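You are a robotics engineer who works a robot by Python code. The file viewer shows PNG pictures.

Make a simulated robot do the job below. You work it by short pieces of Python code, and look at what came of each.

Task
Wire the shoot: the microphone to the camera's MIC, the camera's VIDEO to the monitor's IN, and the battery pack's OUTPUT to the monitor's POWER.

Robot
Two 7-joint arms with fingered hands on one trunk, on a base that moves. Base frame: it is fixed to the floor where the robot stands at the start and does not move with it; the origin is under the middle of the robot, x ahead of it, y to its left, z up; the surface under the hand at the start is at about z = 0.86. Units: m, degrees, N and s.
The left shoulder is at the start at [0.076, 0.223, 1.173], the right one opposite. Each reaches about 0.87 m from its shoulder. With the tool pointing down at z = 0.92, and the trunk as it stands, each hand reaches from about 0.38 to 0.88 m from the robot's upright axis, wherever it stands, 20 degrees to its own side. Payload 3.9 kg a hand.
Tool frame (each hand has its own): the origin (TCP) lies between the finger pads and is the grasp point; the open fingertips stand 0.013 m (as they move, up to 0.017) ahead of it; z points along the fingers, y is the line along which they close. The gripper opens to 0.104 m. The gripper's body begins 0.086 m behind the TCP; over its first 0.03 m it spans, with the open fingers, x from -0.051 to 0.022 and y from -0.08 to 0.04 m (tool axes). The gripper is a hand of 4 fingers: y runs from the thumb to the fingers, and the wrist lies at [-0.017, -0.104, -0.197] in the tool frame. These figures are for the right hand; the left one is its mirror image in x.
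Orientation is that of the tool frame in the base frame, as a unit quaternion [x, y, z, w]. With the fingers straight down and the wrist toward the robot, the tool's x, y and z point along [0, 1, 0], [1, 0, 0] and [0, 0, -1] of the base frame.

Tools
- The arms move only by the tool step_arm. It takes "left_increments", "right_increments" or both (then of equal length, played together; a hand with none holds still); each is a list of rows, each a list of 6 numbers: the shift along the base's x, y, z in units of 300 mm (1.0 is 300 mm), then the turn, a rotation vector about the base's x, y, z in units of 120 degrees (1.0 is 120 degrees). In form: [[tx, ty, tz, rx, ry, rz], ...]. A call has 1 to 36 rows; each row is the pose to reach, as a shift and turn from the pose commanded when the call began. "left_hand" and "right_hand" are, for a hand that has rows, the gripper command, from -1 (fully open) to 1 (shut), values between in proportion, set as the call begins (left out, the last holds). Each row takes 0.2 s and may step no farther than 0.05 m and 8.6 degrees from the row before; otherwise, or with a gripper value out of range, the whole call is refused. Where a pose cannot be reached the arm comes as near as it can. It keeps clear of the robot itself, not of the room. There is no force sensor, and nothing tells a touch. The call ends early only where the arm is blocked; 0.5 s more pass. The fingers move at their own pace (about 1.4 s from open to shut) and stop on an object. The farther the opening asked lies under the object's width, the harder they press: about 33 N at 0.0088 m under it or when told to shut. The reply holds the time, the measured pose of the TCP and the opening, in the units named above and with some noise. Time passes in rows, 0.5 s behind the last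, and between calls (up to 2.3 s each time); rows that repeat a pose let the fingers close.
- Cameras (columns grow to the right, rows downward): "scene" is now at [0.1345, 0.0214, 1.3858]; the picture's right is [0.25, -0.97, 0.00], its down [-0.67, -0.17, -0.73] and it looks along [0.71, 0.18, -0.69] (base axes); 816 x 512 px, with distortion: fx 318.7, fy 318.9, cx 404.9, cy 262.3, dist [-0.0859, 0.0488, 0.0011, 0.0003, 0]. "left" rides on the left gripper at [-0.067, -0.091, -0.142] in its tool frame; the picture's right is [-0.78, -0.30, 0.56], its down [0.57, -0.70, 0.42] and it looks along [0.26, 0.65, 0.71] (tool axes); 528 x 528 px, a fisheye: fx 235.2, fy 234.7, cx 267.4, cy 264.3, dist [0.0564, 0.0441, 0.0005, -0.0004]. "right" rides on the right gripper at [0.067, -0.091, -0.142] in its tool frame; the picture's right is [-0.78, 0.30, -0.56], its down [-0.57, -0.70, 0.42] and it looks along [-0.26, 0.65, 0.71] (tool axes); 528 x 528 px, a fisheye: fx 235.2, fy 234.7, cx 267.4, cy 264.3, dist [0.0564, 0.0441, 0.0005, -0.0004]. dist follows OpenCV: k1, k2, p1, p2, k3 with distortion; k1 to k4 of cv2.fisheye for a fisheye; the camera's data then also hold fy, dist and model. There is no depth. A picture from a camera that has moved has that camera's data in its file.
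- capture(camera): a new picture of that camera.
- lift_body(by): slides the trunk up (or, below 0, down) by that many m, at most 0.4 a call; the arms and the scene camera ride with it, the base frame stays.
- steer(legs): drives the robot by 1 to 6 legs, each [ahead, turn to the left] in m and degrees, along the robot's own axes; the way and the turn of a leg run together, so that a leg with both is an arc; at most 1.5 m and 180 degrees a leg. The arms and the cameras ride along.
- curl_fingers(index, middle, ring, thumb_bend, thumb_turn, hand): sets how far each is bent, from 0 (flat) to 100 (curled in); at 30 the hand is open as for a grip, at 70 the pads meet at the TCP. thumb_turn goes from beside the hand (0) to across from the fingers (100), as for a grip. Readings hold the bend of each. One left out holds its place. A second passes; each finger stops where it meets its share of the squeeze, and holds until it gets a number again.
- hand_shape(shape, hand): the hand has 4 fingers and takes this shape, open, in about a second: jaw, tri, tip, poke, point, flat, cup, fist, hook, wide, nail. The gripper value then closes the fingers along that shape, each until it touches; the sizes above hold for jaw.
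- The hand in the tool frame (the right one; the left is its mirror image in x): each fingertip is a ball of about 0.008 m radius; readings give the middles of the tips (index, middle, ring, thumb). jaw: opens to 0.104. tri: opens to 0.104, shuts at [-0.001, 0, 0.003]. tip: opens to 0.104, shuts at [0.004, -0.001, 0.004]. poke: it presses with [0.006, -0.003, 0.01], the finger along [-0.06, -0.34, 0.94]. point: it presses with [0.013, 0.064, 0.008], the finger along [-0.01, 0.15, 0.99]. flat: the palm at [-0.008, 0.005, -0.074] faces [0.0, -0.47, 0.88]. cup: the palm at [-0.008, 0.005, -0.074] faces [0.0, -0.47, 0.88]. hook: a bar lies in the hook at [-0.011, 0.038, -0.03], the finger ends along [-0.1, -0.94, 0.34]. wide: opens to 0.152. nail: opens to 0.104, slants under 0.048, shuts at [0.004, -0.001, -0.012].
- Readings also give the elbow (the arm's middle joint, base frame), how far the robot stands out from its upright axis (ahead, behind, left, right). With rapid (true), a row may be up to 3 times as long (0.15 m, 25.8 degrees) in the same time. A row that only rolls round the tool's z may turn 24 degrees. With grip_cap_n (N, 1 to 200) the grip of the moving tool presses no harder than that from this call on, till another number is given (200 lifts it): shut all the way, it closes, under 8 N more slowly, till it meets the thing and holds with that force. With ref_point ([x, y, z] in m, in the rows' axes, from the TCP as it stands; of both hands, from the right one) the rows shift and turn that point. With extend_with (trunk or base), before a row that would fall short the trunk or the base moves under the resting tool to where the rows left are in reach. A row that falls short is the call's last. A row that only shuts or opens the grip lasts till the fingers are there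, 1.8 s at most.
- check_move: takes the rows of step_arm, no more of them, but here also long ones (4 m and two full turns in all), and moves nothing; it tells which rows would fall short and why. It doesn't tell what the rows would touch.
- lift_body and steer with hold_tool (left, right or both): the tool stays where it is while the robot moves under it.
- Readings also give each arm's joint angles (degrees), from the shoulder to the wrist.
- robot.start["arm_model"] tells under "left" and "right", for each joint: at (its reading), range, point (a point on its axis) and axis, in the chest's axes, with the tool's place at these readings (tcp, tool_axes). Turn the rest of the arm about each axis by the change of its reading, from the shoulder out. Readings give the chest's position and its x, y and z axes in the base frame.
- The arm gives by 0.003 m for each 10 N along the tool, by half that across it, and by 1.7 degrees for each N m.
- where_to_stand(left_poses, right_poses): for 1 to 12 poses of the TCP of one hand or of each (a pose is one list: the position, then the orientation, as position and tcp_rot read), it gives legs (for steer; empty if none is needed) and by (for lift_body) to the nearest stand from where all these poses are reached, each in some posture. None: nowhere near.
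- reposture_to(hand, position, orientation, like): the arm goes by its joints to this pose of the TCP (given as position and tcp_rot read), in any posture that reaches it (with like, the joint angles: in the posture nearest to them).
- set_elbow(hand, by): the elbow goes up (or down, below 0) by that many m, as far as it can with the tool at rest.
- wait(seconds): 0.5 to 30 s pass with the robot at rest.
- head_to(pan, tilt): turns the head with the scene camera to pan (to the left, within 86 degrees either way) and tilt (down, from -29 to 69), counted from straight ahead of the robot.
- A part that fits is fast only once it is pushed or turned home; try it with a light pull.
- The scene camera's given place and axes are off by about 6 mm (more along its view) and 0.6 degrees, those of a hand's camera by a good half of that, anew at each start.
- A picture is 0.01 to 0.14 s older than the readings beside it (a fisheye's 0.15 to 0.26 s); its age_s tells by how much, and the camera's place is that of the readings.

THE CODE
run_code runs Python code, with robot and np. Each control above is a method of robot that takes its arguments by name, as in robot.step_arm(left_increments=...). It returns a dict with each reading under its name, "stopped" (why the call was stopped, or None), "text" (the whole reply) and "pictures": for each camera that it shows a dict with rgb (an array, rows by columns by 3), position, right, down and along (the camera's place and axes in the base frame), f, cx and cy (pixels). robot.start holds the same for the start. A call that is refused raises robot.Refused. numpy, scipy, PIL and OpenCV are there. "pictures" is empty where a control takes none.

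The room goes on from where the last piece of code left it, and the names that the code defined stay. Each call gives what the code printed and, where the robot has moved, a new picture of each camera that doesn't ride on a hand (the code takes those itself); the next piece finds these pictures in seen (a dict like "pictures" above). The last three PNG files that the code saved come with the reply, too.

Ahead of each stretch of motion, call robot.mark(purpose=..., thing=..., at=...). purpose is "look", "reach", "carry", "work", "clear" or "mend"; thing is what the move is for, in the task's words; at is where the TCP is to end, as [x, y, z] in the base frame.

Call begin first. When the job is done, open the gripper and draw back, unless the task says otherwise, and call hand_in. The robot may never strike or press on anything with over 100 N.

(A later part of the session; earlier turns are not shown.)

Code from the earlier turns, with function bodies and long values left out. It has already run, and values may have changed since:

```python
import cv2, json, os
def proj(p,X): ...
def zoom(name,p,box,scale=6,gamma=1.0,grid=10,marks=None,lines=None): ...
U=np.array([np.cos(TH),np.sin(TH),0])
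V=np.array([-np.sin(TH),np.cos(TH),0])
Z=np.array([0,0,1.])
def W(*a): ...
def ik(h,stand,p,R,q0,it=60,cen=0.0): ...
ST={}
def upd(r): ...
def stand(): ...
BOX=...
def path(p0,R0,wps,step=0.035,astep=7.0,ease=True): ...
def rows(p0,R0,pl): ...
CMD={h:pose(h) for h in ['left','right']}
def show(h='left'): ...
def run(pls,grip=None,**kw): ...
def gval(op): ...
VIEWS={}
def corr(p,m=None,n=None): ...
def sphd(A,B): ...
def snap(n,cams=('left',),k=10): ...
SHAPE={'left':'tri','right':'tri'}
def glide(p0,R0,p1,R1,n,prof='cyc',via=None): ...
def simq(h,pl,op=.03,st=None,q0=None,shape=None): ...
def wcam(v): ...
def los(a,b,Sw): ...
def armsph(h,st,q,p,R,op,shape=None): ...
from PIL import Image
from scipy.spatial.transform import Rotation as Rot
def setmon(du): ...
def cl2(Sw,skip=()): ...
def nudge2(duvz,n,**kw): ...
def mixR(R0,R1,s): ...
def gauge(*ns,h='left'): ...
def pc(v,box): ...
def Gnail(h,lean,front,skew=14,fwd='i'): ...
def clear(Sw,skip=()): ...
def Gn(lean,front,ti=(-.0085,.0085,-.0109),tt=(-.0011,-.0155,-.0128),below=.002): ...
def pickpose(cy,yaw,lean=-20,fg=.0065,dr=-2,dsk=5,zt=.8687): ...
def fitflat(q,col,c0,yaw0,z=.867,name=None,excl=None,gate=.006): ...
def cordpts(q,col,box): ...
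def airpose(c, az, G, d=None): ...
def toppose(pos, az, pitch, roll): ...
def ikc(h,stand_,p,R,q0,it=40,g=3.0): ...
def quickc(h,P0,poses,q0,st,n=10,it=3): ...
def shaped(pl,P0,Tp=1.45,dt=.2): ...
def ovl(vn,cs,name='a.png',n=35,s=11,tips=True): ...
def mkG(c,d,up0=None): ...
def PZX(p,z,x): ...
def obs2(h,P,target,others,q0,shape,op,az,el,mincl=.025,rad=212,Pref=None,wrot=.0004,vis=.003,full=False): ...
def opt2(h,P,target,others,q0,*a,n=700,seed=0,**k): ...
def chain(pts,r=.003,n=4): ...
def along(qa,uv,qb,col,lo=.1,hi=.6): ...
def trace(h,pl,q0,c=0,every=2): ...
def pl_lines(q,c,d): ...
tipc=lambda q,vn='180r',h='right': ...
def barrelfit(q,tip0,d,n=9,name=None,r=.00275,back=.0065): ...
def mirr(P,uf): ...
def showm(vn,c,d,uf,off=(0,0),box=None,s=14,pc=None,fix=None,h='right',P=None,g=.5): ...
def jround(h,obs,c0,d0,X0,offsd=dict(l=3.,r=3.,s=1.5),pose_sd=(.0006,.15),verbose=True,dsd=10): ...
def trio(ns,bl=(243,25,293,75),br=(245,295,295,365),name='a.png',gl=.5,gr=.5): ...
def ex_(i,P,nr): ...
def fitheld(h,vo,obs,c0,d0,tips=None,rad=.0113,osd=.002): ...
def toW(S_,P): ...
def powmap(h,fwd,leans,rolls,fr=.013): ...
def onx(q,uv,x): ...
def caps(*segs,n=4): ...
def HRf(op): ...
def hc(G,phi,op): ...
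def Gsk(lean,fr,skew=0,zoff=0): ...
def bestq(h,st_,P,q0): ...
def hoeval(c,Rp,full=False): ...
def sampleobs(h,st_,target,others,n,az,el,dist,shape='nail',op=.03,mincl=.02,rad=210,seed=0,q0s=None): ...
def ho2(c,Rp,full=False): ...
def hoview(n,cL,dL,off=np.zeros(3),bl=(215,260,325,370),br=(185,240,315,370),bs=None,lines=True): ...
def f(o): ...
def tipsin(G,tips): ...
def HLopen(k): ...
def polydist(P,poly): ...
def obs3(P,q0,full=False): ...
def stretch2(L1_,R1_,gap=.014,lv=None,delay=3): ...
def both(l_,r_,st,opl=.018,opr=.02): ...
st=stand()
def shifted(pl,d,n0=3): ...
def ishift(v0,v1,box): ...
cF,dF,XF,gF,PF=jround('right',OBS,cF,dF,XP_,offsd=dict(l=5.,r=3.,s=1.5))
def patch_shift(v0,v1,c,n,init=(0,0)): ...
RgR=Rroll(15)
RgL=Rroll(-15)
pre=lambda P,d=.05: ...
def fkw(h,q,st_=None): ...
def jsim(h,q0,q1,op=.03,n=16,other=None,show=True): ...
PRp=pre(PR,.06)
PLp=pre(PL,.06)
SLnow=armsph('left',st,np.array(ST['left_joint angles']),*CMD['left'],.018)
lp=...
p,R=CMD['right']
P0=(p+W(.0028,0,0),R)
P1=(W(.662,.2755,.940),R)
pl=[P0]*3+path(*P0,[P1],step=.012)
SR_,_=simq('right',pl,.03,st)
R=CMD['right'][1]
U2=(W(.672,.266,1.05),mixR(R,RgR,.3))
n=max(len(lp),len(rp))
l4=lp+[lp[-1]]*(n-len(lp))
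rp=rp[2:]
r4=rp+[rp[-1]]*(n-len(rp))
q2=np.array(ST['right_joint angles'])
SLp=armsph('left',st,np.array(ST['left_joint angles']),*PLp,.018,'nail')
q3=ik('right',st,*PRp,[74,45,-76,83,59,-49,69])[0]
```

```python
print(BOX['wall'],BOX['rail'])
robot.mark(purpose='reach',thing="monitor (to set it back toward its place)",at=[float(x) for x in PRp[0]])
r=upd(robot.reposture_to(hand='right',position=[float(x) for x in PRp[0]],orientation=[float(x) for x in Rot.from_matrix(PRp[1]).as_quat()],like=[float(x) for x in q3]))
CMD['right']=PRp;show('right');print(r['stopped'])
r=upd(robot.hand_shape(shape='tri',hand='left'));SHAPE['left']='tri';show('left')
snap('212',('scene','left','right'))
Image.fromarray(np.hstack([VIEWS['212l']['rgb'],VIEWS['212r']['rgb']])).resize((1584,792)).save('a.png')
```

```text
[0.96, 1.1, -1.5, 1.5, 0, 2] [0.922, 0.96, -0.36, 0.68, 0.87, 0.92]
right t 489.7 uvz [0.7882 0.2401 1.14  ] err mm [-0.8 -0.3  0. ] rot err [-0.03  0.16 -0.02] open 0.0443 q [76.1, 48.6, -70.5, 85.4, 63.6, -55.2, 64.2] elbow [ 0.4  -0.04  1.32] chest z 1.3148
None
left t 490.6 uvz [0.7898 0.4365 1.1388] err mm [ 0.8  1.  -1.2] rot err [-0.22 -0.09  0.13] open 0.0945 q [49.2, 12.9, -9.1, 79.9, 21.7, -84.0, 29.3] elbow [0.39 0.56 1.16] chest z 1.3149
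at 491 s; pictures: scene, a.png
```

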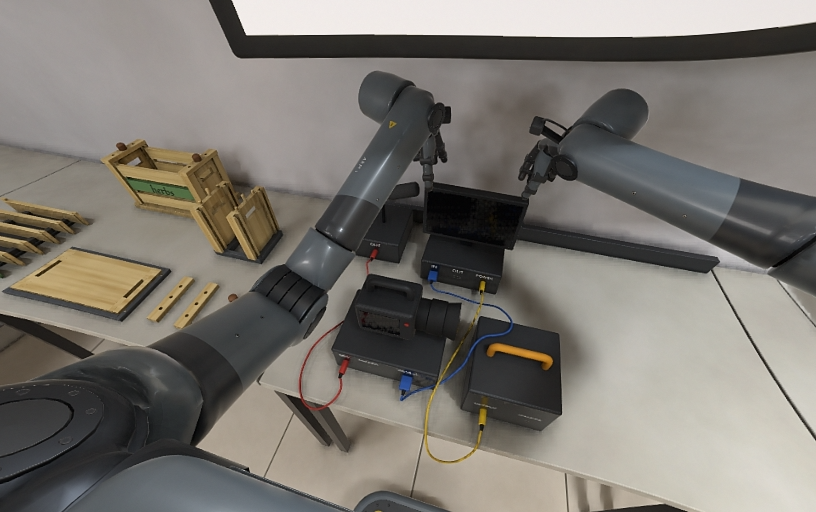

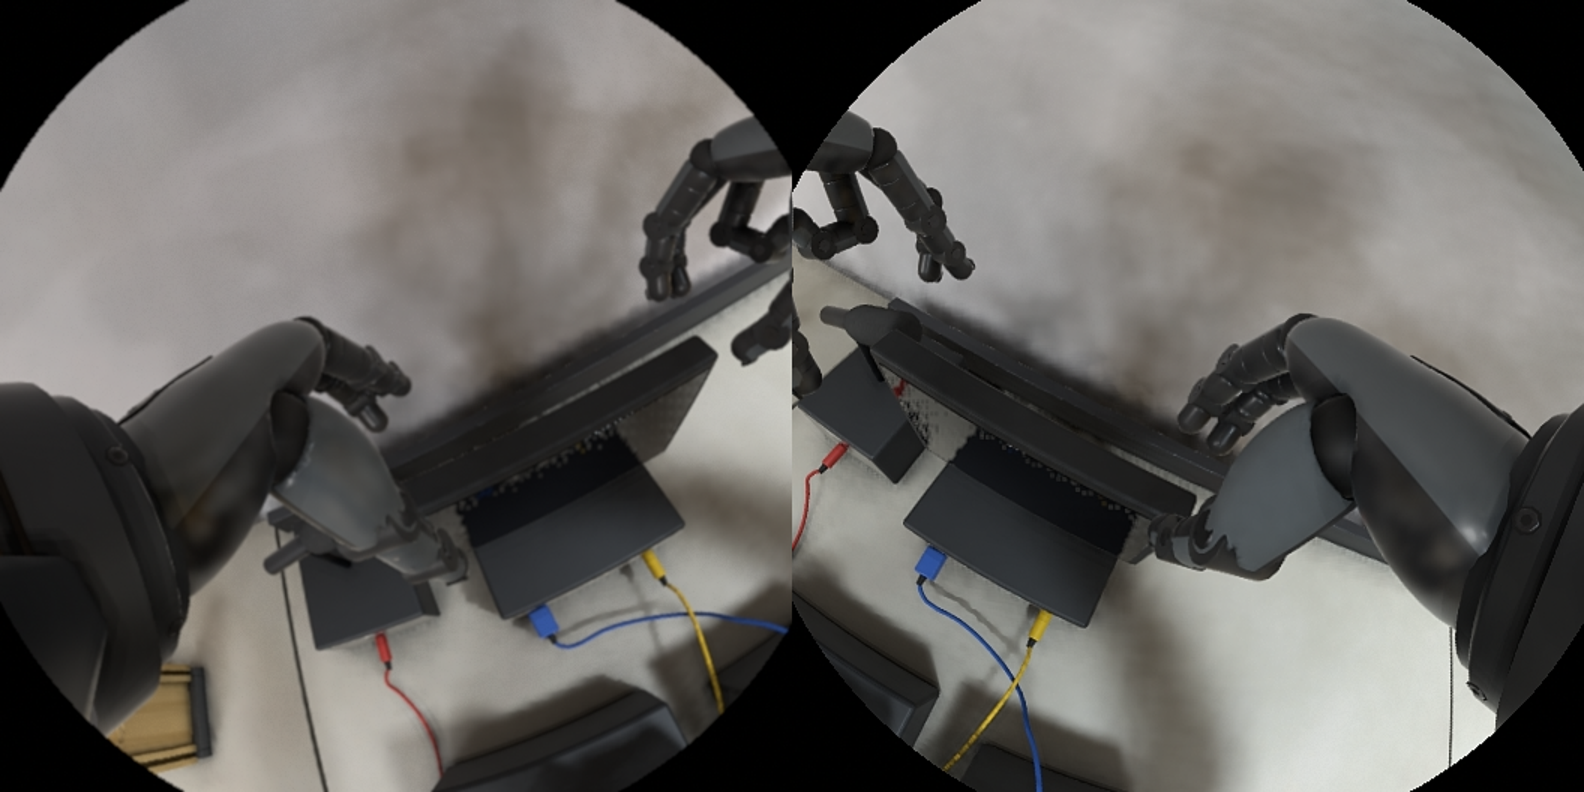

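```python
st=stand()
def boxl(b):
    u0,u1,v0,v1,z0,z1=b;L=[]
    def seg(a,c): return np.array([W(*(np.array(a)+(np.array(c)-np.array(a))*s)) for s in np.linspace(0,1,12)])
    for z in(z0,z1):
        L+=[seg((u0,v0,z),(u0,v1,z)),seg((u1,v0,z),(u1,v1,z)),seg((u0,v0,z),(u1,v0,z)),seg((u0,v1,z),(u1,v1,z))]
    for u in(u0,u1):
        for v in(v0,v1): L.append(seg((u,v,z0),(u,v,z1)))
    return L
ims=[]
for v,bx in(('212l',(240,200,500,460)),('212r',(30,190,290,450))):
    q=wcam(v);ims.append(zoom(None,q,bx,3,.45,grid=20,lines=[proj(q,l) for l in boxl(BOX['screen'])[4:8]+boxl(BOX['mon'])[4:5]]))
Image.fromarray(np.hstack(ims)).save('a.png')
print([(k,round(V_['ST']['time_s'],1)) for k,V_ in VIEWS.items() if 215<V_['ST']['time_s']<240])
```

```text
Traceback (most recent call last):
  File "code538", line 14, in <module>
    print([(k,round(V_['ST']['time_s'],1)) for k,V_ in VIEWS.items() if 215<V_['ST']['time_s']<240])
                                                                            ~~^^^^^^
KeyError: 'ST'
at 491 s; pictures: a.png
```

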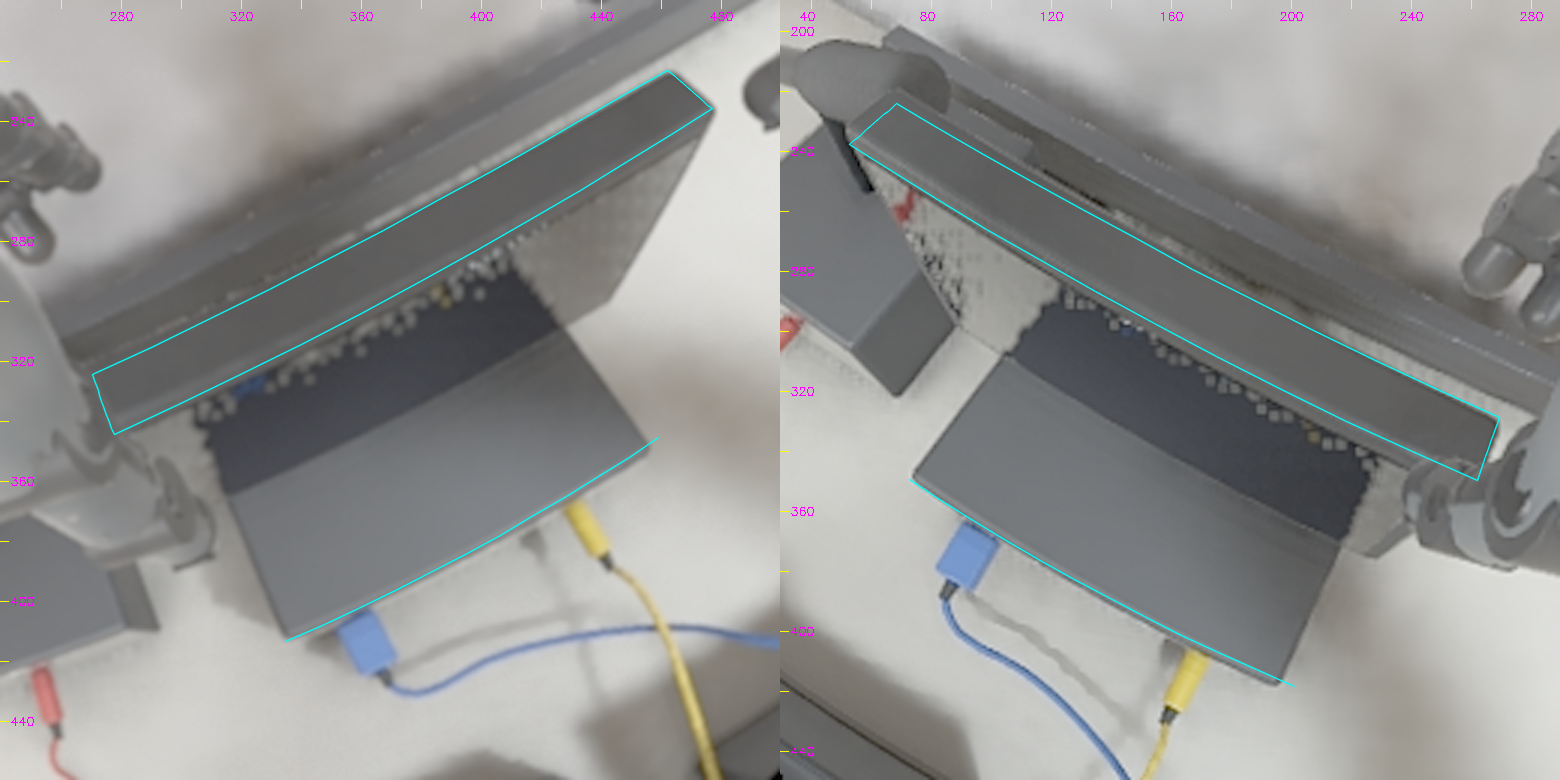

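```python
PL=(W(.7895,.420,1.082),RgL);PR=(W(.7880,.256,1.082),RgR)
l5=path(*CMD['left'],[PL],step=.015);r5=path(*CMD['right'],[PR],step=.015)
SL,SR=both(l5,r5,st,.045,.045)
robot.mark(purpose='reach',thing="monitor (to set it back toward its place)",at=[float(x) for x in PR[0]])
r=run({'left':l5,'right':r5},{'left':gval(.045),'right':gval(.045)})
snap('213',('left','right'),k=6)
Image.fromarray(np.hstack([zoom(None,VIEWS['213l'],(160,180,400,420),3,.45,grid=20),zoom(None,VIEWS['213r'],(128,180,368,420),3,.45,grid=20)])).save('a.png')
```

```text
left 7 rows err 0.0000 margin 31 q [ 45.  11. -12.  77.  19. -77.  30.] elbow [0.37 0.56 1.14] {'screen': (0.01, 6, 5)}
right 7 rows err 0.0001 margin 59 q [ 72.  45. -73.  83.  57. -51.  68.] elbow [ 0.41 -0.03  1.29] {'screen': (0.01, 6, 16)}
L-R [0.09, 0.084, 0.079, 0.073, 0.067, 0.064, 0.062]
left t 492.5 uvz [0.7905 0.4217 1.0821] err mm [1.  1.7 0.1] rot err [-0.22 -0.09  0.13] open 0.044 q [45.4, 13.2, -14.2, 78.2, 21.6, -77.1, 31.7] elbow [0.37 0.57 1.13] chest z 1.3101
right t 492.5 uvz [0.7872 0.2572 1.0813] err mm [-0.8  1.2 -0.7] rot err [ 0.06  0.09 -0.03] open 0.0443 q [72.1, 44.5, -72.5, 83.1, 57.4, -51.6, 67.5] elbow [ 0.41 -0.03  1.29] chest z 1.3101
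["left joints allow a turn about the tool's z of: [80.0, -80.0]", "right joints allow a turn about the tool's z of: [80.0, -70.0]"]
at 492 s; pictures: scene, a.png
```

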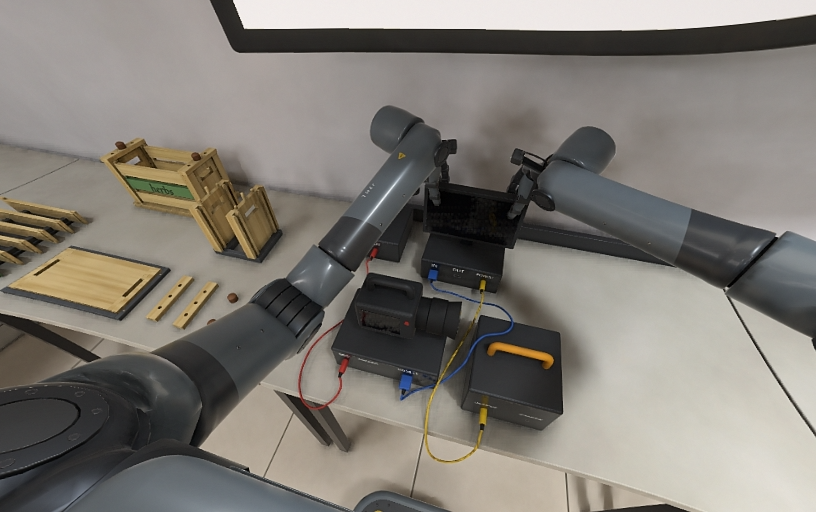

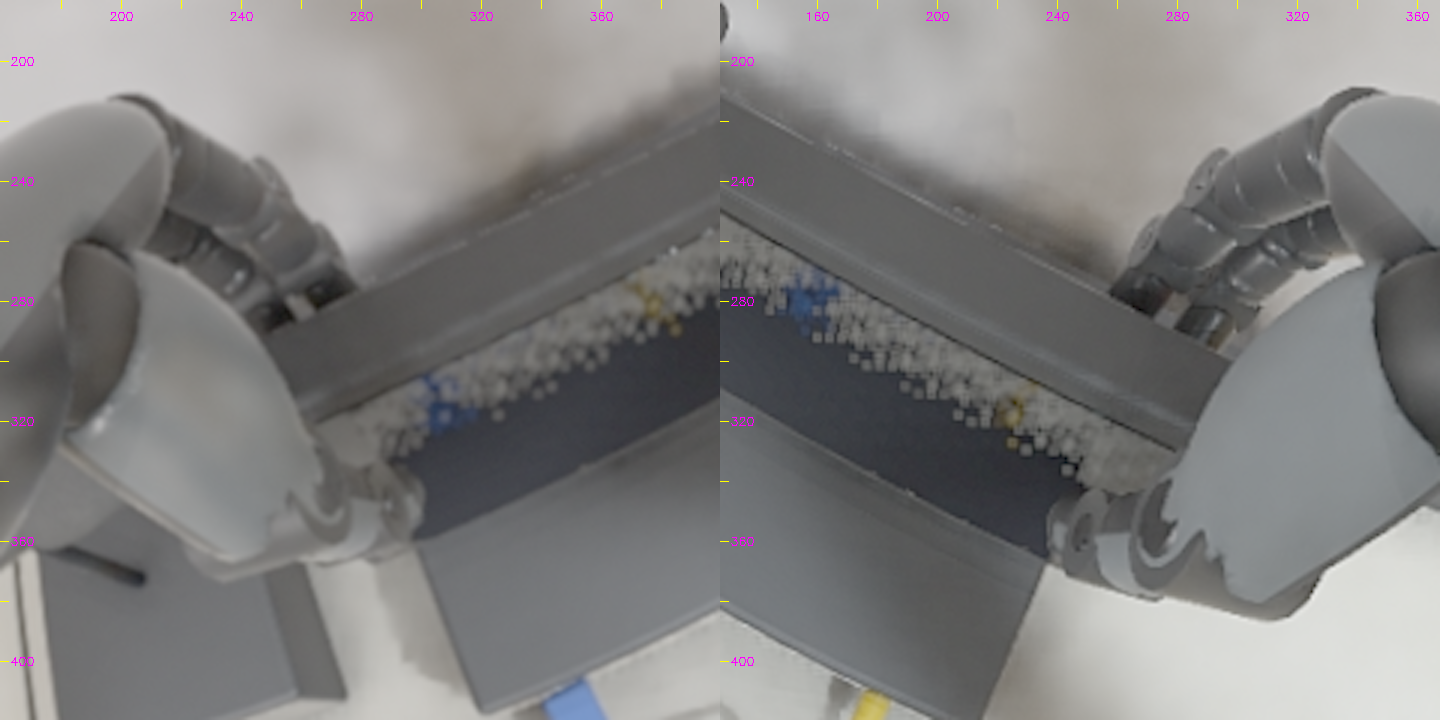

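```python
st=stand()
mv=lambda P,du,dz:(P[0]+W(du,0,dz),P[1])
for h in('left','right'):
    S_,_=simq(h,[mv(CMD[h],0,.016),mv(CMD[h],-.028,.016),mv(CMD[h],-.057,.016),mv(CMD[h],-.057,0)],.016,st)
    print({k:round(float(v[0]),3) for k,v in cl2(S_[-1],skip=('screen',)).items() if v[0]<.07})
robot.mark(purpose='carry',thing="monitor (back toward its place)",at=[float(x) for x in mv(CMD['right'],-.057,0)[0]])
r=run({h:[CMD[h]]*5 for h in('left','right')},{'left':1,'right':1},grip_cap_n=200)
print(ST['left_opening'],ST['right_opening'],ST['left_fingertips'],ST['right_fingertips'])
assert .011<ST['left_opening']<.021 and .011<ST['right_opening']<.021
snap('214',('scene','left','right'),k=6)
r=nudge2((0,0,16),6)
snap('215',('scene','left','right'),k=6)
Image.fromarray(np.hstack([zoom(None,VIEWS[v],(400,170,560,330),5,.6,grid=20) for v in('214s','215s')])).save('a.png')
```

```text
left 4 rows err 0.0000 margin 29 q [ 36.  13. -15.  95.  19. -84.  34.] elbow [0.34 0.58 1.1 ] {'screen': (-0.008, 1, 0)}
{'cambody': 0.059, 'camhandle': 0.057, 'mictop': 0.034}
right 4 rows err 0.0000 margin 44 q [ 68.  53. -72. 100.  51. -55.  77.] elbow [ 0.38 -0.07  1.28] {'screen': (-0.007, 1, 0)}
{}
left t 494.8 uvz [0.7906 0.4214 1.0819] err mm [ 1.1  1.4 -0.1] rot err [-0.22 -0.11 -0.03] open 0.0155 q [45.3, 13.1, -14.1, 78.2, 21.6, -76.9, 31.7] elbow [0.37 0.57 1.14] chest z 1.3101
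right t 494.8 uvz [0.7872 0.2574 1.0811] err mm [-0.8  1.4 -0.9] rot err [ 0.06  0.09 -0.03] open 0.0165 q [72.1, 44.5, -72.5, 83.1, 57.3, -51.5, 67.6] elbow [ 0.41 -0.03  1.28] chest z 1.3101
["left joints allow a turn about the tool's z of: [80.0, -80.0]", "right joints allow a turn about the tool's z of: [80.0, -70.0]"]
0.0155 0.0165 [[-0.0077, 0.0167, 0.0039], [0.011, 0.0166, 0.0033], [0.0305, -0.0053, -0.0629], [0.0003, -0.0162, 0.003]] [[0.0082, 0.0167, 0.0046], [-0.0104, 0.016, 0.004], [-0.03, -0.0065, -0.061], [-0.0004, -0.0175, 0.0018]]
left t 497.5 uvz [0.7903 0.4206 1.0967] err mm [ 0.8  0.6 -1.3] rot err [-0.1   0.25  0.09] open 0.0138 q [46.1, 14.2, -14.5, 80.1, 22.6, -79.2, 32.9] elbow [0.37 0.57 1.14] chest z 1.3109
right t 497.5 uvz [0.7872 0.2566 1.098 ] err mm [-0.8  0.6  0. ] rot err [ 0.04  0.25 -0.01] open 0.0148 q [73.1, 45.7, -71.3, 85.0, 58.5, -53.6, 67.3] elbow [ 0.4  -0.03  1.29] chest z 1.3109
["left joints allow a turn about the tool's z of: [80.0, -80.0]", "right joints allow a turn about the tool's z of: [80.0, -80.0]"]
at 498 s; pictures: scene, a.png
```

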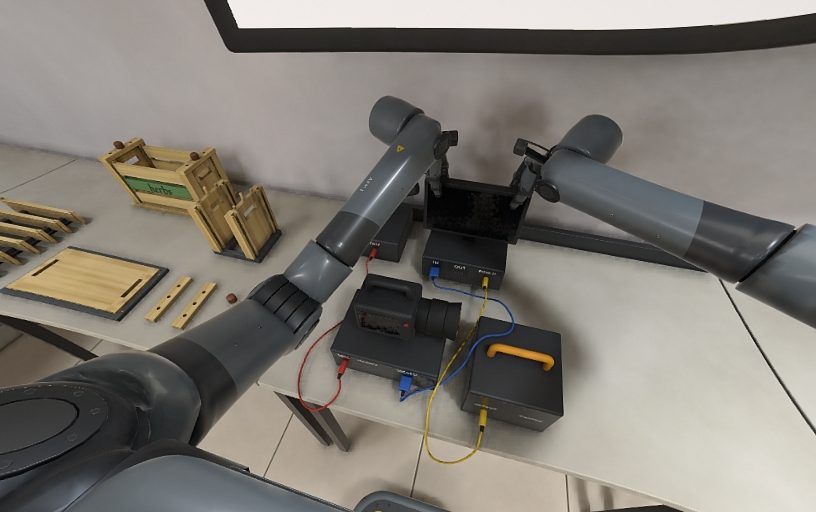

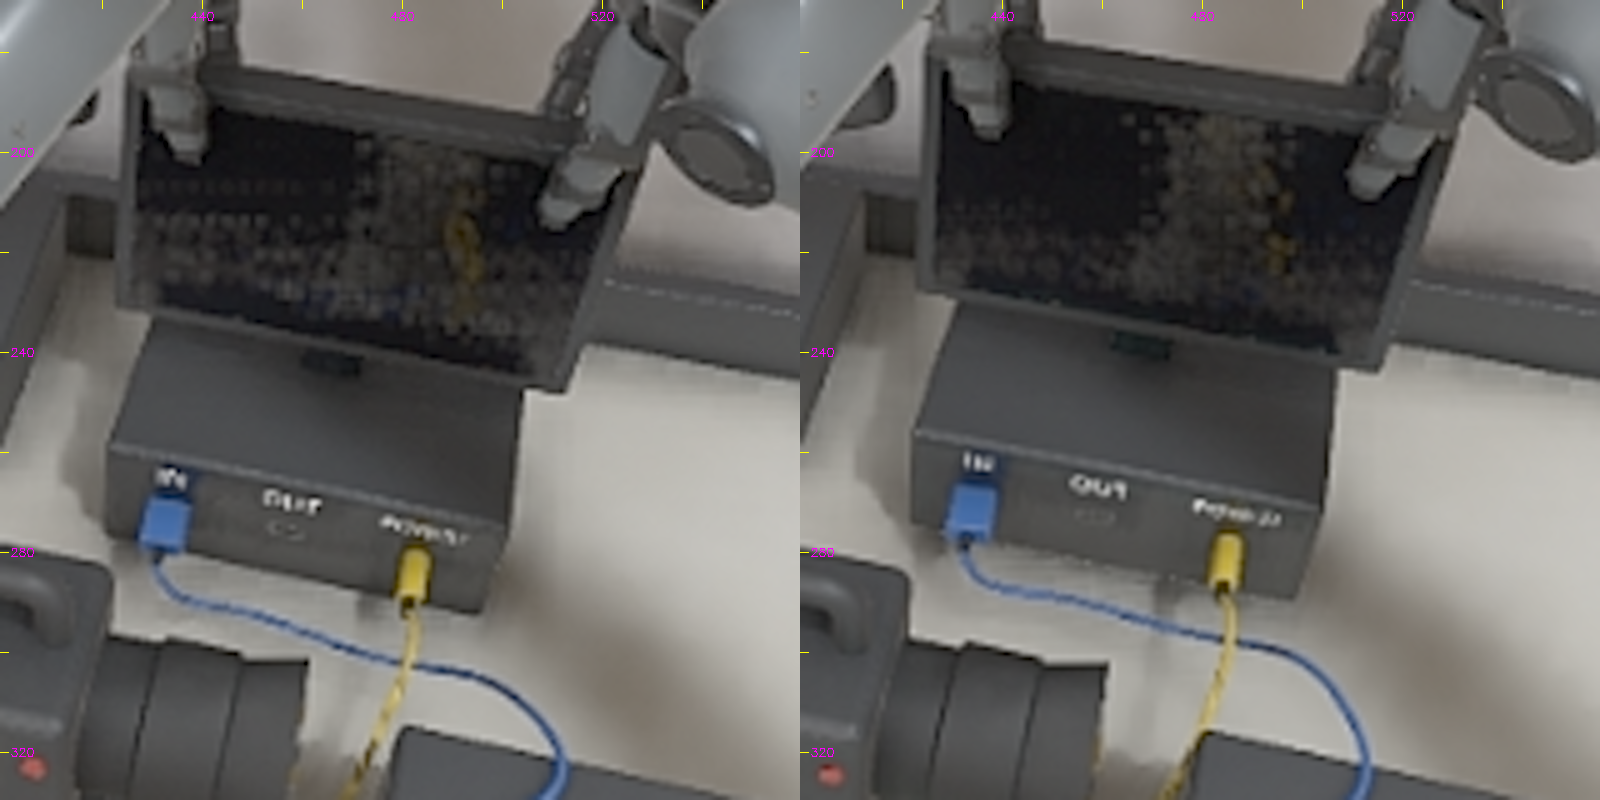

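```python
pls={h:glide(*CMD[h],CMD[h][0]+W(du,0,0),CMD[h][1],9,'trap') for h,du in(('left',-.058),('right',-.056))}
r=run(pls)
snap('216',('scene','left','right'),k=6)
Image.fromarray(np.hstack([zoom(None,VIEWS['216s'],(390,200,550,360),5,.6,grid=20),zoom(None,VIEWS['216r'],(60,300,300,528),3,.5,grid=20)[:684].repeat(1,0) if False else np.pad(zoom(None,VIEWS['216r'],(60,290,300,528),3,.5,grid=20),((0,86),(0,0),(0,0)))])).save('a.png')
Image.fromarray(zoom(None,VIEWS['216l'],(230,290,470,528),4,.5,grid=20)).save('b.png')
```

```text
left t 499.9 uvz [0.7322 0.4219 1.0982] err mm [0.7 1.9 0.2] rot err [-0.16  0.15  0.03] open 0.0137 q [36.4, 14.1, -14.9, 96.5, 19.8, -85.8, 35.3] elbow [0.34 0.58 1.11] chest z 1.3144
right t 499.9 uvz [0.733  0.255  1.0991] err mm [ 1.  -1.   1.1] rot err [-0.22  0.29  0.09] open 0.015 q [69.2, 53.4, -70.7, 100.8, 52.9, -56.6, 75.8] elbow [ 0.38 -0.06  1.3 ] chest z 1.3144
["left joints allow a turn about the tool's z of: [110.0, -90.0]", "right joints allow a turn about the tool's z of: [110.0, -110.0]"]
at 500 s; pictures: scene, a.png, b.png
```

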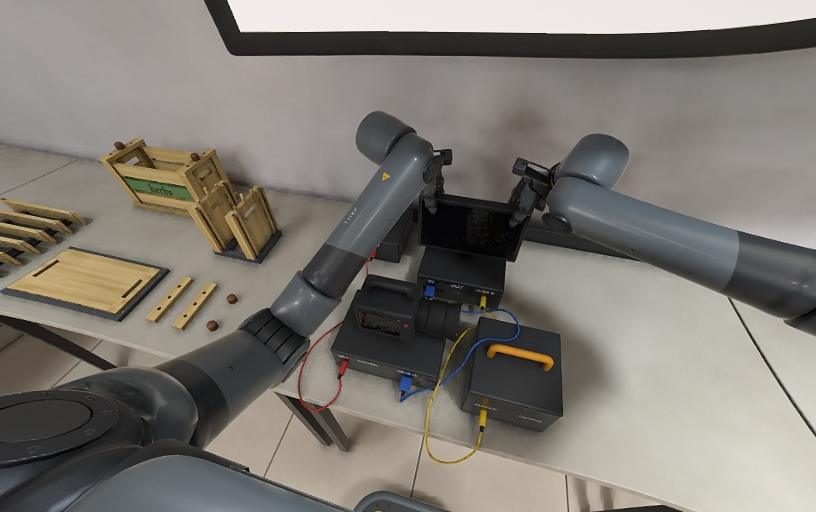

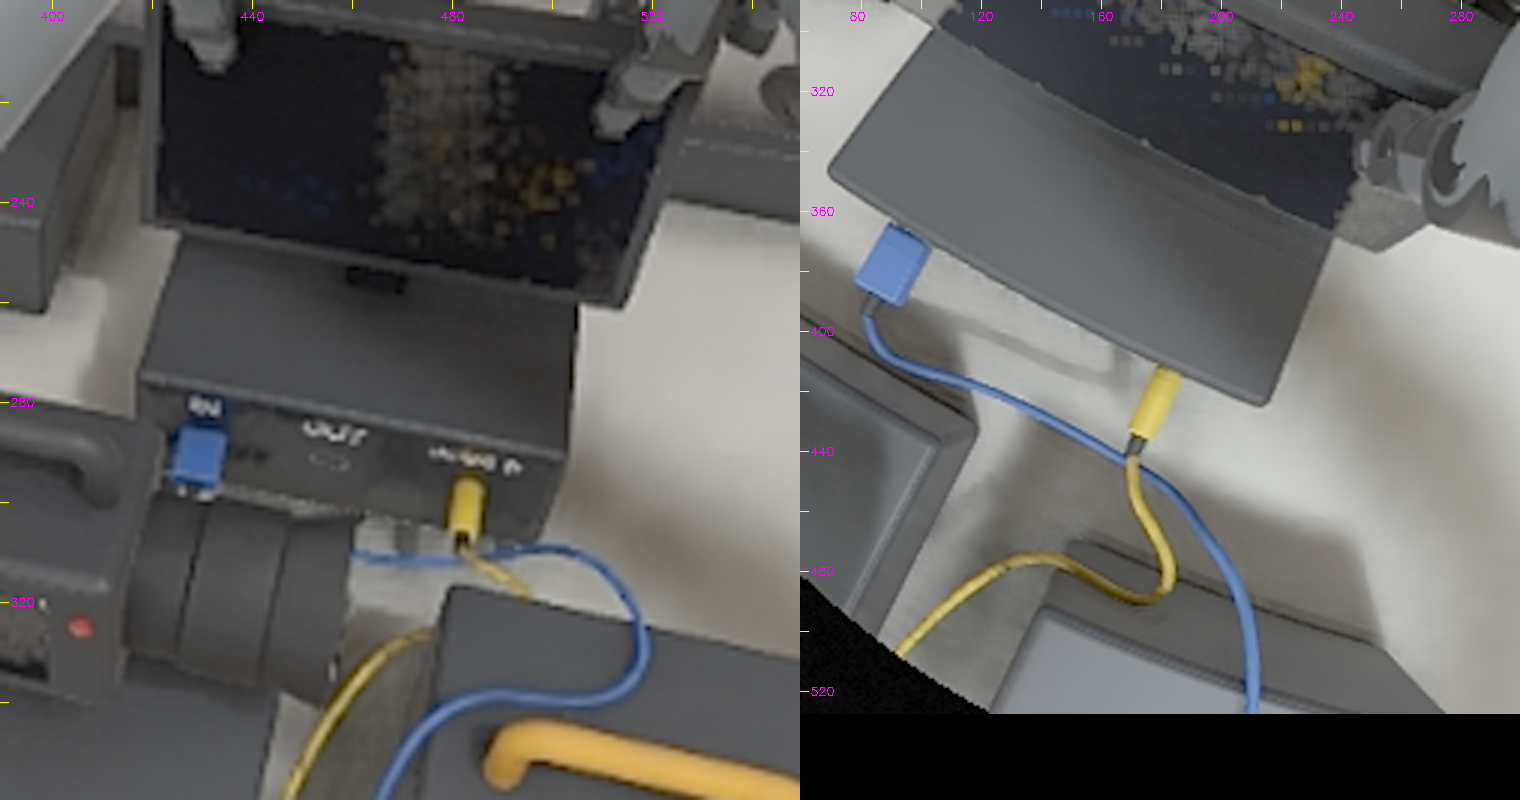

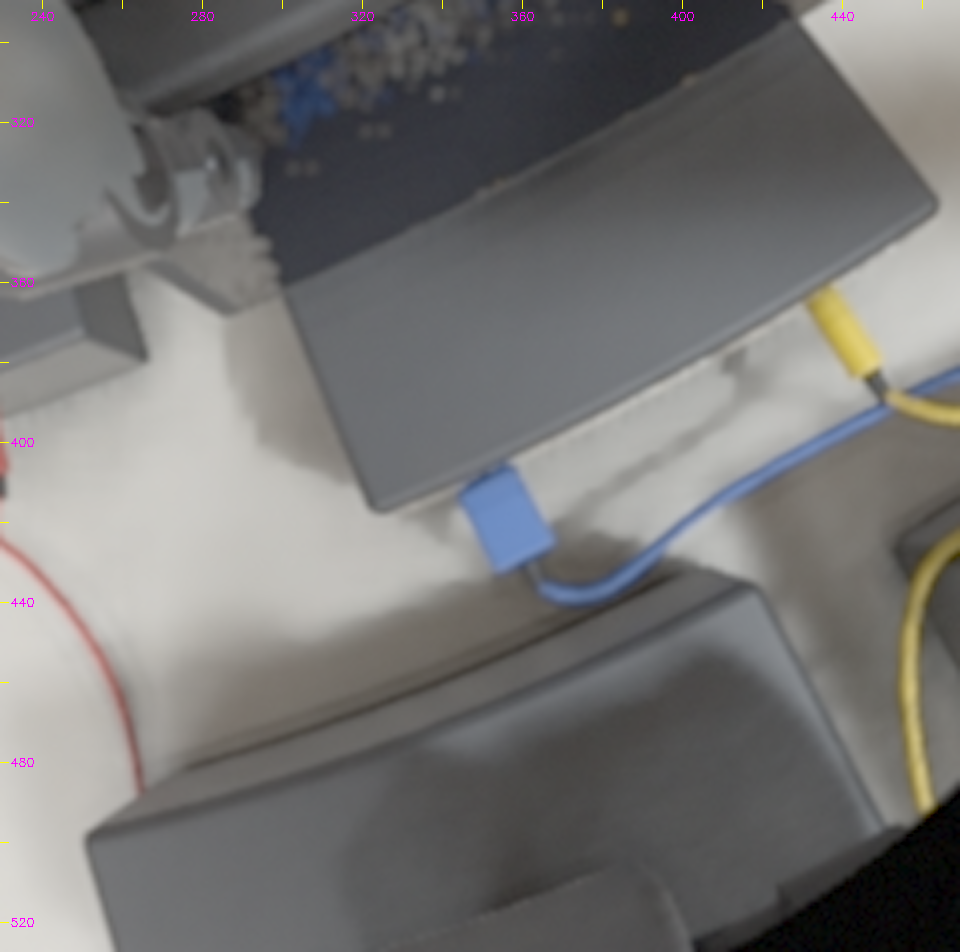

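```python
r=run({h:glide(*CMD[h],CMD[h][0]+W(0,0,-.0165),CMD[h][1],7,'trap') for h in('left','right')})
snap('217',('scene','left','right'),k=8)
gauge('214','215','216','217',h='left');gauge('214','217',h='right')
early=[(k,round(V_['ST']['time_s'],1)) for k,V_ in VIEWS.items() if 'ST' in V_ and (V_['ST']['time_s']<20 or 212<V_['ST']['time_s']<240)];print(early,[k for k,V_ in VIEWS.items() if 'ST' not in V_])
```

```text
left t 501.5 uvz [0.7312 0.4209 1.0839] err mm [-0.3  0.9  2.4] rot err [-0.13 -0.18 -0.02] open 0.0137 q [34.9, 13.9, -15.5, 95.9, 19.2, -83.6, 35.0] elbow [0.33 0.58 1.1 ] chest z 1.3146
right t 501.5 uvz [0.7309 0.2546 1.0841] err mm [-1.1 -1.4  2.6] rot err [-0.04  0.15  0.07] open 0.0151 q [67.8, 52.8, -71.6, 100.0, 51.0, -55.1, 76.4] elbow [ 0.38 -0.07  1.29] chest z 1.3146
["left joints allow a turn about the tool's z of: [110.0, -110.0]", "right joints allow a turn about the tool's z of: [110.0, -110.0]"]
214 pitch -0.01 at [ 790.8  421.5 1082.1] give [1.3 1.5 0.1] rot [-0.2  -0.14  0.02] [[-0.0077, 0.0167, 0.0039], [0.011, 0.0166, 0.0033], [0.0305, -0.0053, -0.0629], [0.0003, -0.0162, 0.003]]
215 pitch -0.22 at [ 791.4  420.8 1096.3] give [ 1.9  0.8 -1.7] rot [-0.12  0.22  0.09] [[-0.0079, 0.0163, 0.0034], [0.0109, 0.0172, 0.004], [0.031, -0.0039, -0.0647], [0.0003, -0.0162, 0.003]]
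216 pitch -0.24 at [ 732.2  421.5 1097. ] give [ 0.7  1.5 -1. ] rot [-0.1   0.15  0.04] [[-0.0079, 0.0163, 0.0034], [0.0109, 0.0172, 0.004], [0.031, -0.0039, -0.0647], [-0.0003, -0.0179, 0.0031]]
217 pitch -0.16 at [ 731.1  420.4 1083.6] give [-0.4  0.4  2.1] rot [-0.13 -0.09 -0.03] [[-0.0079, 0.0163, 0.0034], [0.0109, 0.015, 0.0035], [0.031, -0.0039, -0.0647], [0.0, -0.018, 0.003]]
214 pitch -0.01 at [ 787.5  257.2 1081.4] give [-0.5  1.2 -0.6] rot [0.   0.09 0.03] [[0.0082, 0.0167, 0.0046], [-0.0104, 0.016, 0.004], [-0.03, -0.0065, -0.061], [-0.0004, -0.0175, 0.0018]]
217 pitch -0.16 at [ 730.9  254.9 1083.9] give [-1.1 -1.1  2.4] rot [-0.08  0.18  0.17] [[0.0076, 0.0165, 0.004], [-0.011, 0.0166, 0.0038], [-0.03, -0.0039, -0.0641], [-0.0001, -0.0182, 0.002]]
[('4s', 14.6), ('4l', 14.6), ('4r', 14.6), ('5l', 16.5), ('5r', 16.5), ('6l', 17.9), ('6r', 17.9), ('7l', 19.9), ('7r', 19.9), ('73l', 215.5), ('73r', 215.5), ('73s', 215.5), ('74r', 216.6), ('75l', 218.3), ('75r', 218.3), ('75s', 218.3), ('76l', 219.5), ('76r', 219.5), ('76s', 219.5), ('77l', 220.1), ('77r', 220.1), ('77s', 220.1), ('78l', 225.5), ('78r', 225.5), ('78s', 225.5), ('79l', 226.6), ('79r', 226.6), ('80l', 228.7), ('80r', 228.7), ('81l', 231.1), ('81r', 231.1), ('81s', 231.1), ('82l', 234.3), ('82r', 234.3), ('82s', 234.3), ('83s', 238.7), ('83l', 238.7)] ['0s', '0l', '0r', '1s', '1l', '1r', '2s', '2l', '2r', '3s', '3l', '3r', 'Hs', '122s']
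at 501 s; pictures: scene
```

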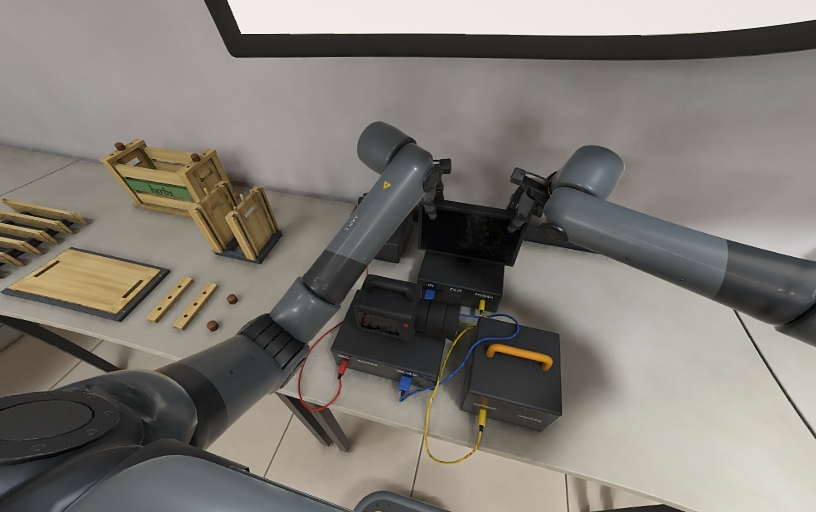

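```python
def topo(q,z,u0=.38,u1=.90,v0=.10,v1=.66,s=1.4,g=.55):
    us=np.arange(u1,u0,-.001/s);vs=np.arange(v1,v0,-.001/s);VV,UU=np.meshgrid(vs,us)
    P=np.outer(UU.ravel(),U)+np.outer(VV.ravel(),V)+z*Z;uv=proj(q,P).astype(np.float32)
    im=cv2.remap(np.asarray(q.get('rgbf',q['rgb']),np.float32),uv[:,0].reshape(VV.shape),uv[:,1].reshape(VV.shape),cv2.INTER_CUBIC)
    im=(255*np.clip(im/200,0,1)**g).astype(np.uint8).copy()
    for u in np.arange(np.ceil(u0*50)/50,u1,.02):
        y=int((u1-u)*1000*s);cv2.line(im,(0,y),(10,y),(255,255,0),1);cv2.putText(im,'%d'%round(u*1000),(12,y+4),0,.4,(255,0,255),1)
    for v in np.arange(np.ceil(v0*20)/20,v1,.05):
        x=int((v1-v)*1000*s);cv2.line(im,(x,0),(x,10),(255,255,0),1);cv2.putText(im,'%d'%round(v*1000),(x-12,22),0,.4,(255,0,255),1)
    for u in(.616,.666): y=int((u1-u)*1000*s);cv2.line(im,(45,y),(im.shape[1],y),(0,255,255),1)
    return im
ims=[]
for v in('2s','4s','78s','217s'):
    im=topo(corr(VIEWS[v]),.933);cv2.putText(im,v,(700,700),0,.8,(0,255,0),2);ims.append(im)
Image.fromarray(np.vstack([np.hstack(ims[:2]),np.hstack(ims[2:])])).save('a.png')
```

```text
at 501 s; pictures: a.png
```

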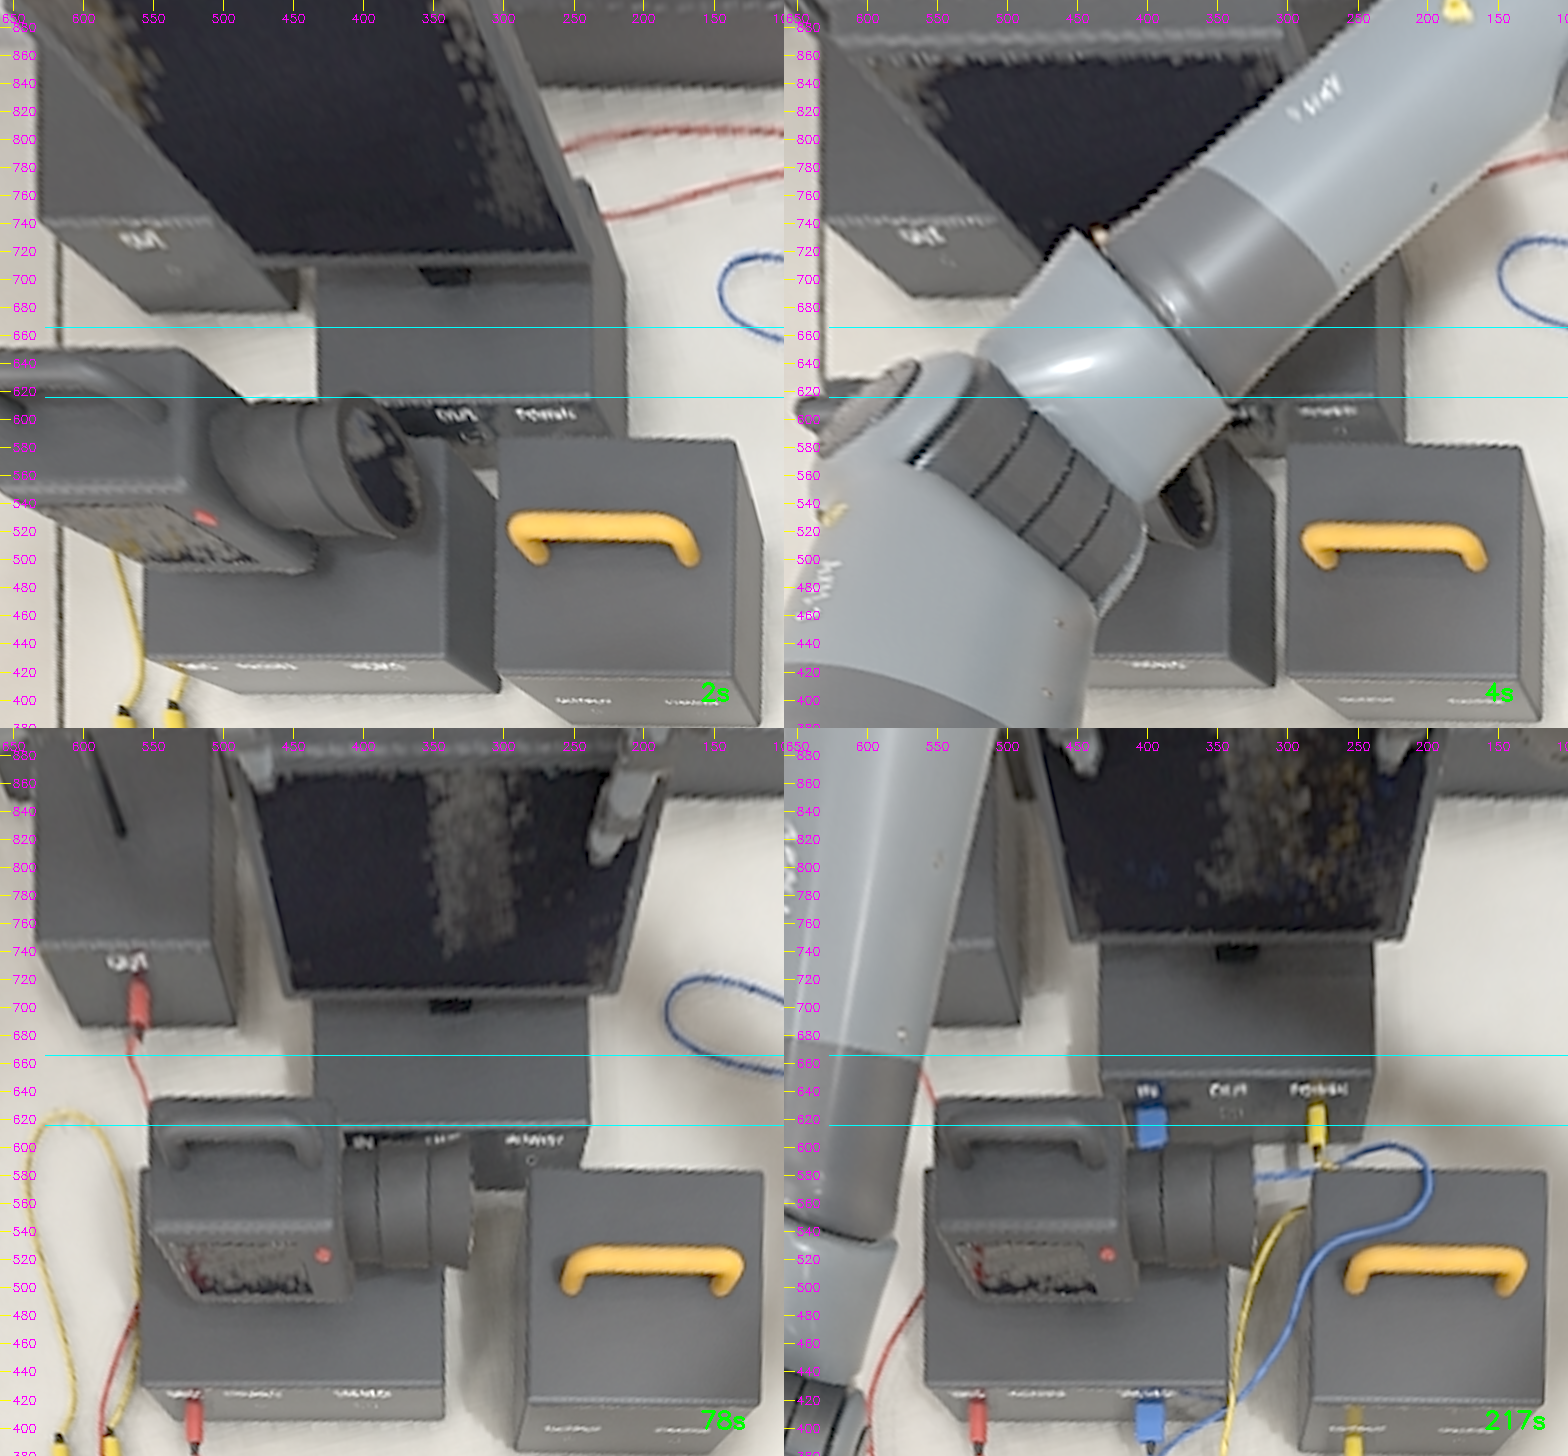

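```python
setmon(.037);st=stand()
def backout(h,wps):
    P0=mv(CMD[h],0,-.002);return [P0]*4+path(*P0,[pre(P0,.062)]+[(W(*w),CMD[h][1]) for w in wps],step=.026)
l6=backout('left',[(.66,.49,1.165),(.53,.60,1.17)]);r6=backout('right',[(.66,.18,1.165),(.53,.06,1.17)])
n=max(len(l6),len(r6));l6+=[l6[-1]]*(n-len(l6));r6+=[r6[-1]]*(n-len(r6))
SL,SR=both(l6,r6,st,.06,.06)
for S in(SL,SR): print([ (i,{k:round(float(v[0]),3) for k,v in cl2(s_).items() if v[0]<.035}) for i,s_ in enumerate(S) if i>=3])
print(robot.check_move(left_increments=rows(*CMD['left'],l6),right_increments=rows(*CMD['right'],r6))['text'])
```

```text
left 20 rows err 0.0000 margin 3 q [   7.   36.   15.  141.   50. -103.   34.] elbow [0.2  0.72 1.09] {'screen': (0.009, 0, 16)}
right 20 rows err 0.0029 margin 1 q [  6. 146. -15. 143.  96.  -9.  63.] elbow [ 0.14 -0.07  1.55] {'screen': (0.008, 0, 16)}
L-R [0.062, 0.062, 0.062, 0.062, 0.065, 0.074, 0.091, 0.12, 0.148, 0.175, 0.203, 0.234, 0.265, 0.296, 0.328, 0.36, 0.392, 0.418, 0.433, 0.438]
[(3, {'screen': 0.009, 'mictop': 0.033}), (4, {'screen': 0.016}), (5, {'screen': 0.019}), (6, {'screen': 0.035}), (7, {}), (8, {}), (9, {}), (10, {}), (11, {}), (12, {}), (13, {}), (14, {}), (15, {}), (16, {}), (17, {}), (18, {}), (19, {})]
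[(3, {'screen': 0.008}), (4, {'screen': 0.016}), (5, {'screen': 0.019}), (6, {'screen': 0.034}), (7, {}), (8, {}), (9, {}), (10, {}), (11, {}), (12, {}), (13, {}), (14, {}), (15, {}), (16, {}), (17, {}), (18, {}), (19, {})]
every row is in reach
left fingertips at the last pose, as now bent (base frame): [[0.676, 0.439, 1.168], [0.681, 0.456, 1.163], [0.67, 0.497, 1.224], [0.645, 0.454, 1.167]]
right fingertips at the last pose, as now bent (base frame): [[0.546, -0.068, 1.168], [0.542, -0.086, 1.163], [0.513, -0.116, 1.224], [0.511, -0.068, 1.168]]
at 501 s; pictures: scene
```

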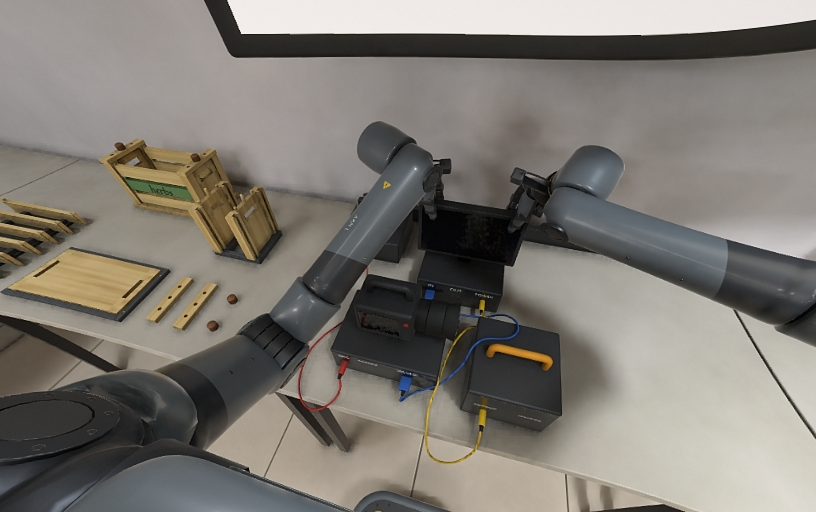

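```python
l6=backout('left',[(.69,.48,1.165),(.62,.56,1.17)]);r6=backout('right',[(.69,.195,1.165),(.63,.11,1.17)])
n=max(len(l6),len(r6));l6+=[l6[-1]]*(n-len(l6));r6+=[r6[-1]]*(n-len(r6))
SL,SR=both(l6,r6,st,.104,.104)
mn=min(v[0] for S in(SL,SR) for s_ in S for k,v in cl2(s_).items() if k!='screen');print(mn)
assert mn>.015
robot.mark(purpose='clear',thing="monitor",at=[float(x) for x in r6[-1][0]])
r=run({'left':l6,'right':r6},{'left':-1,'right':-1})
snap('218',('scene','left','right'),k=16)
Image.fromarray(zoom(None,VIEWS['218s'],(280,170,600,480),4,.6,grid=20)).save('a.png')
Image.fromarray(np.hstack([zoom(None,VIEWS['218l'],(0,0,528,528),1.5,.55,grid=50) if False else VIEWS['218l']['rgb'],VIEWS['218r']['rgb']])).resize((1584,792)).save('b.png')
```

```text
left 16 rows err 0.0000 margin 15 q [  22.   33.    2.  125.   41. -100.   34.] elbow [0.28 0.69 1.1 ] {'screen': (0.009, 0, 16)}
right 16 rows err 0.0001 margin 16 q [ 62.  91. -61. 128.  70. -51.  67.] elbow [ 0.25 -0.17  1.37] {'screen': (0.008, 0, 16)}
L-R [0.062, 0.062, 0.062, 0.062, 0.064, 0.073, 0.088, 0.115, 0.144, 0.174, 0.208, 0.243, 0.279, 0.315, 0.337, 0.348]
0.03277195372445849
left t 506.1 uvz [0.6204 0.5605 1.1704] err mm [0.4 0.5 0.4] rot err [-0.22 -0.09  0.13] open 0.1038 q [25.2, 24.2, 4.8, 123.0, 34.3, -105.1, 28.4] elbow [0.29 0.65 1.09] chest z 1.311
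right t 506.1 uvz [0.6297 0.1094 1.1692] err mm [-0.3 -0.6 -0.8] rot err [-0.2   0.13  0.07] open 0.0945 q [62.7, 90.8, -61.1, 127.5, 70.5, -51.2, 66.8] elbow [ 0.24 -0.17  1.37] chest z 1.311
["left joints allow a turn about the tool's z of: [210.0, -130.0]", "right joints allow a turn about the tool's z of: [120.0, -210.0]"]
at 510 s; pictures: scene, a.png, b.png
```

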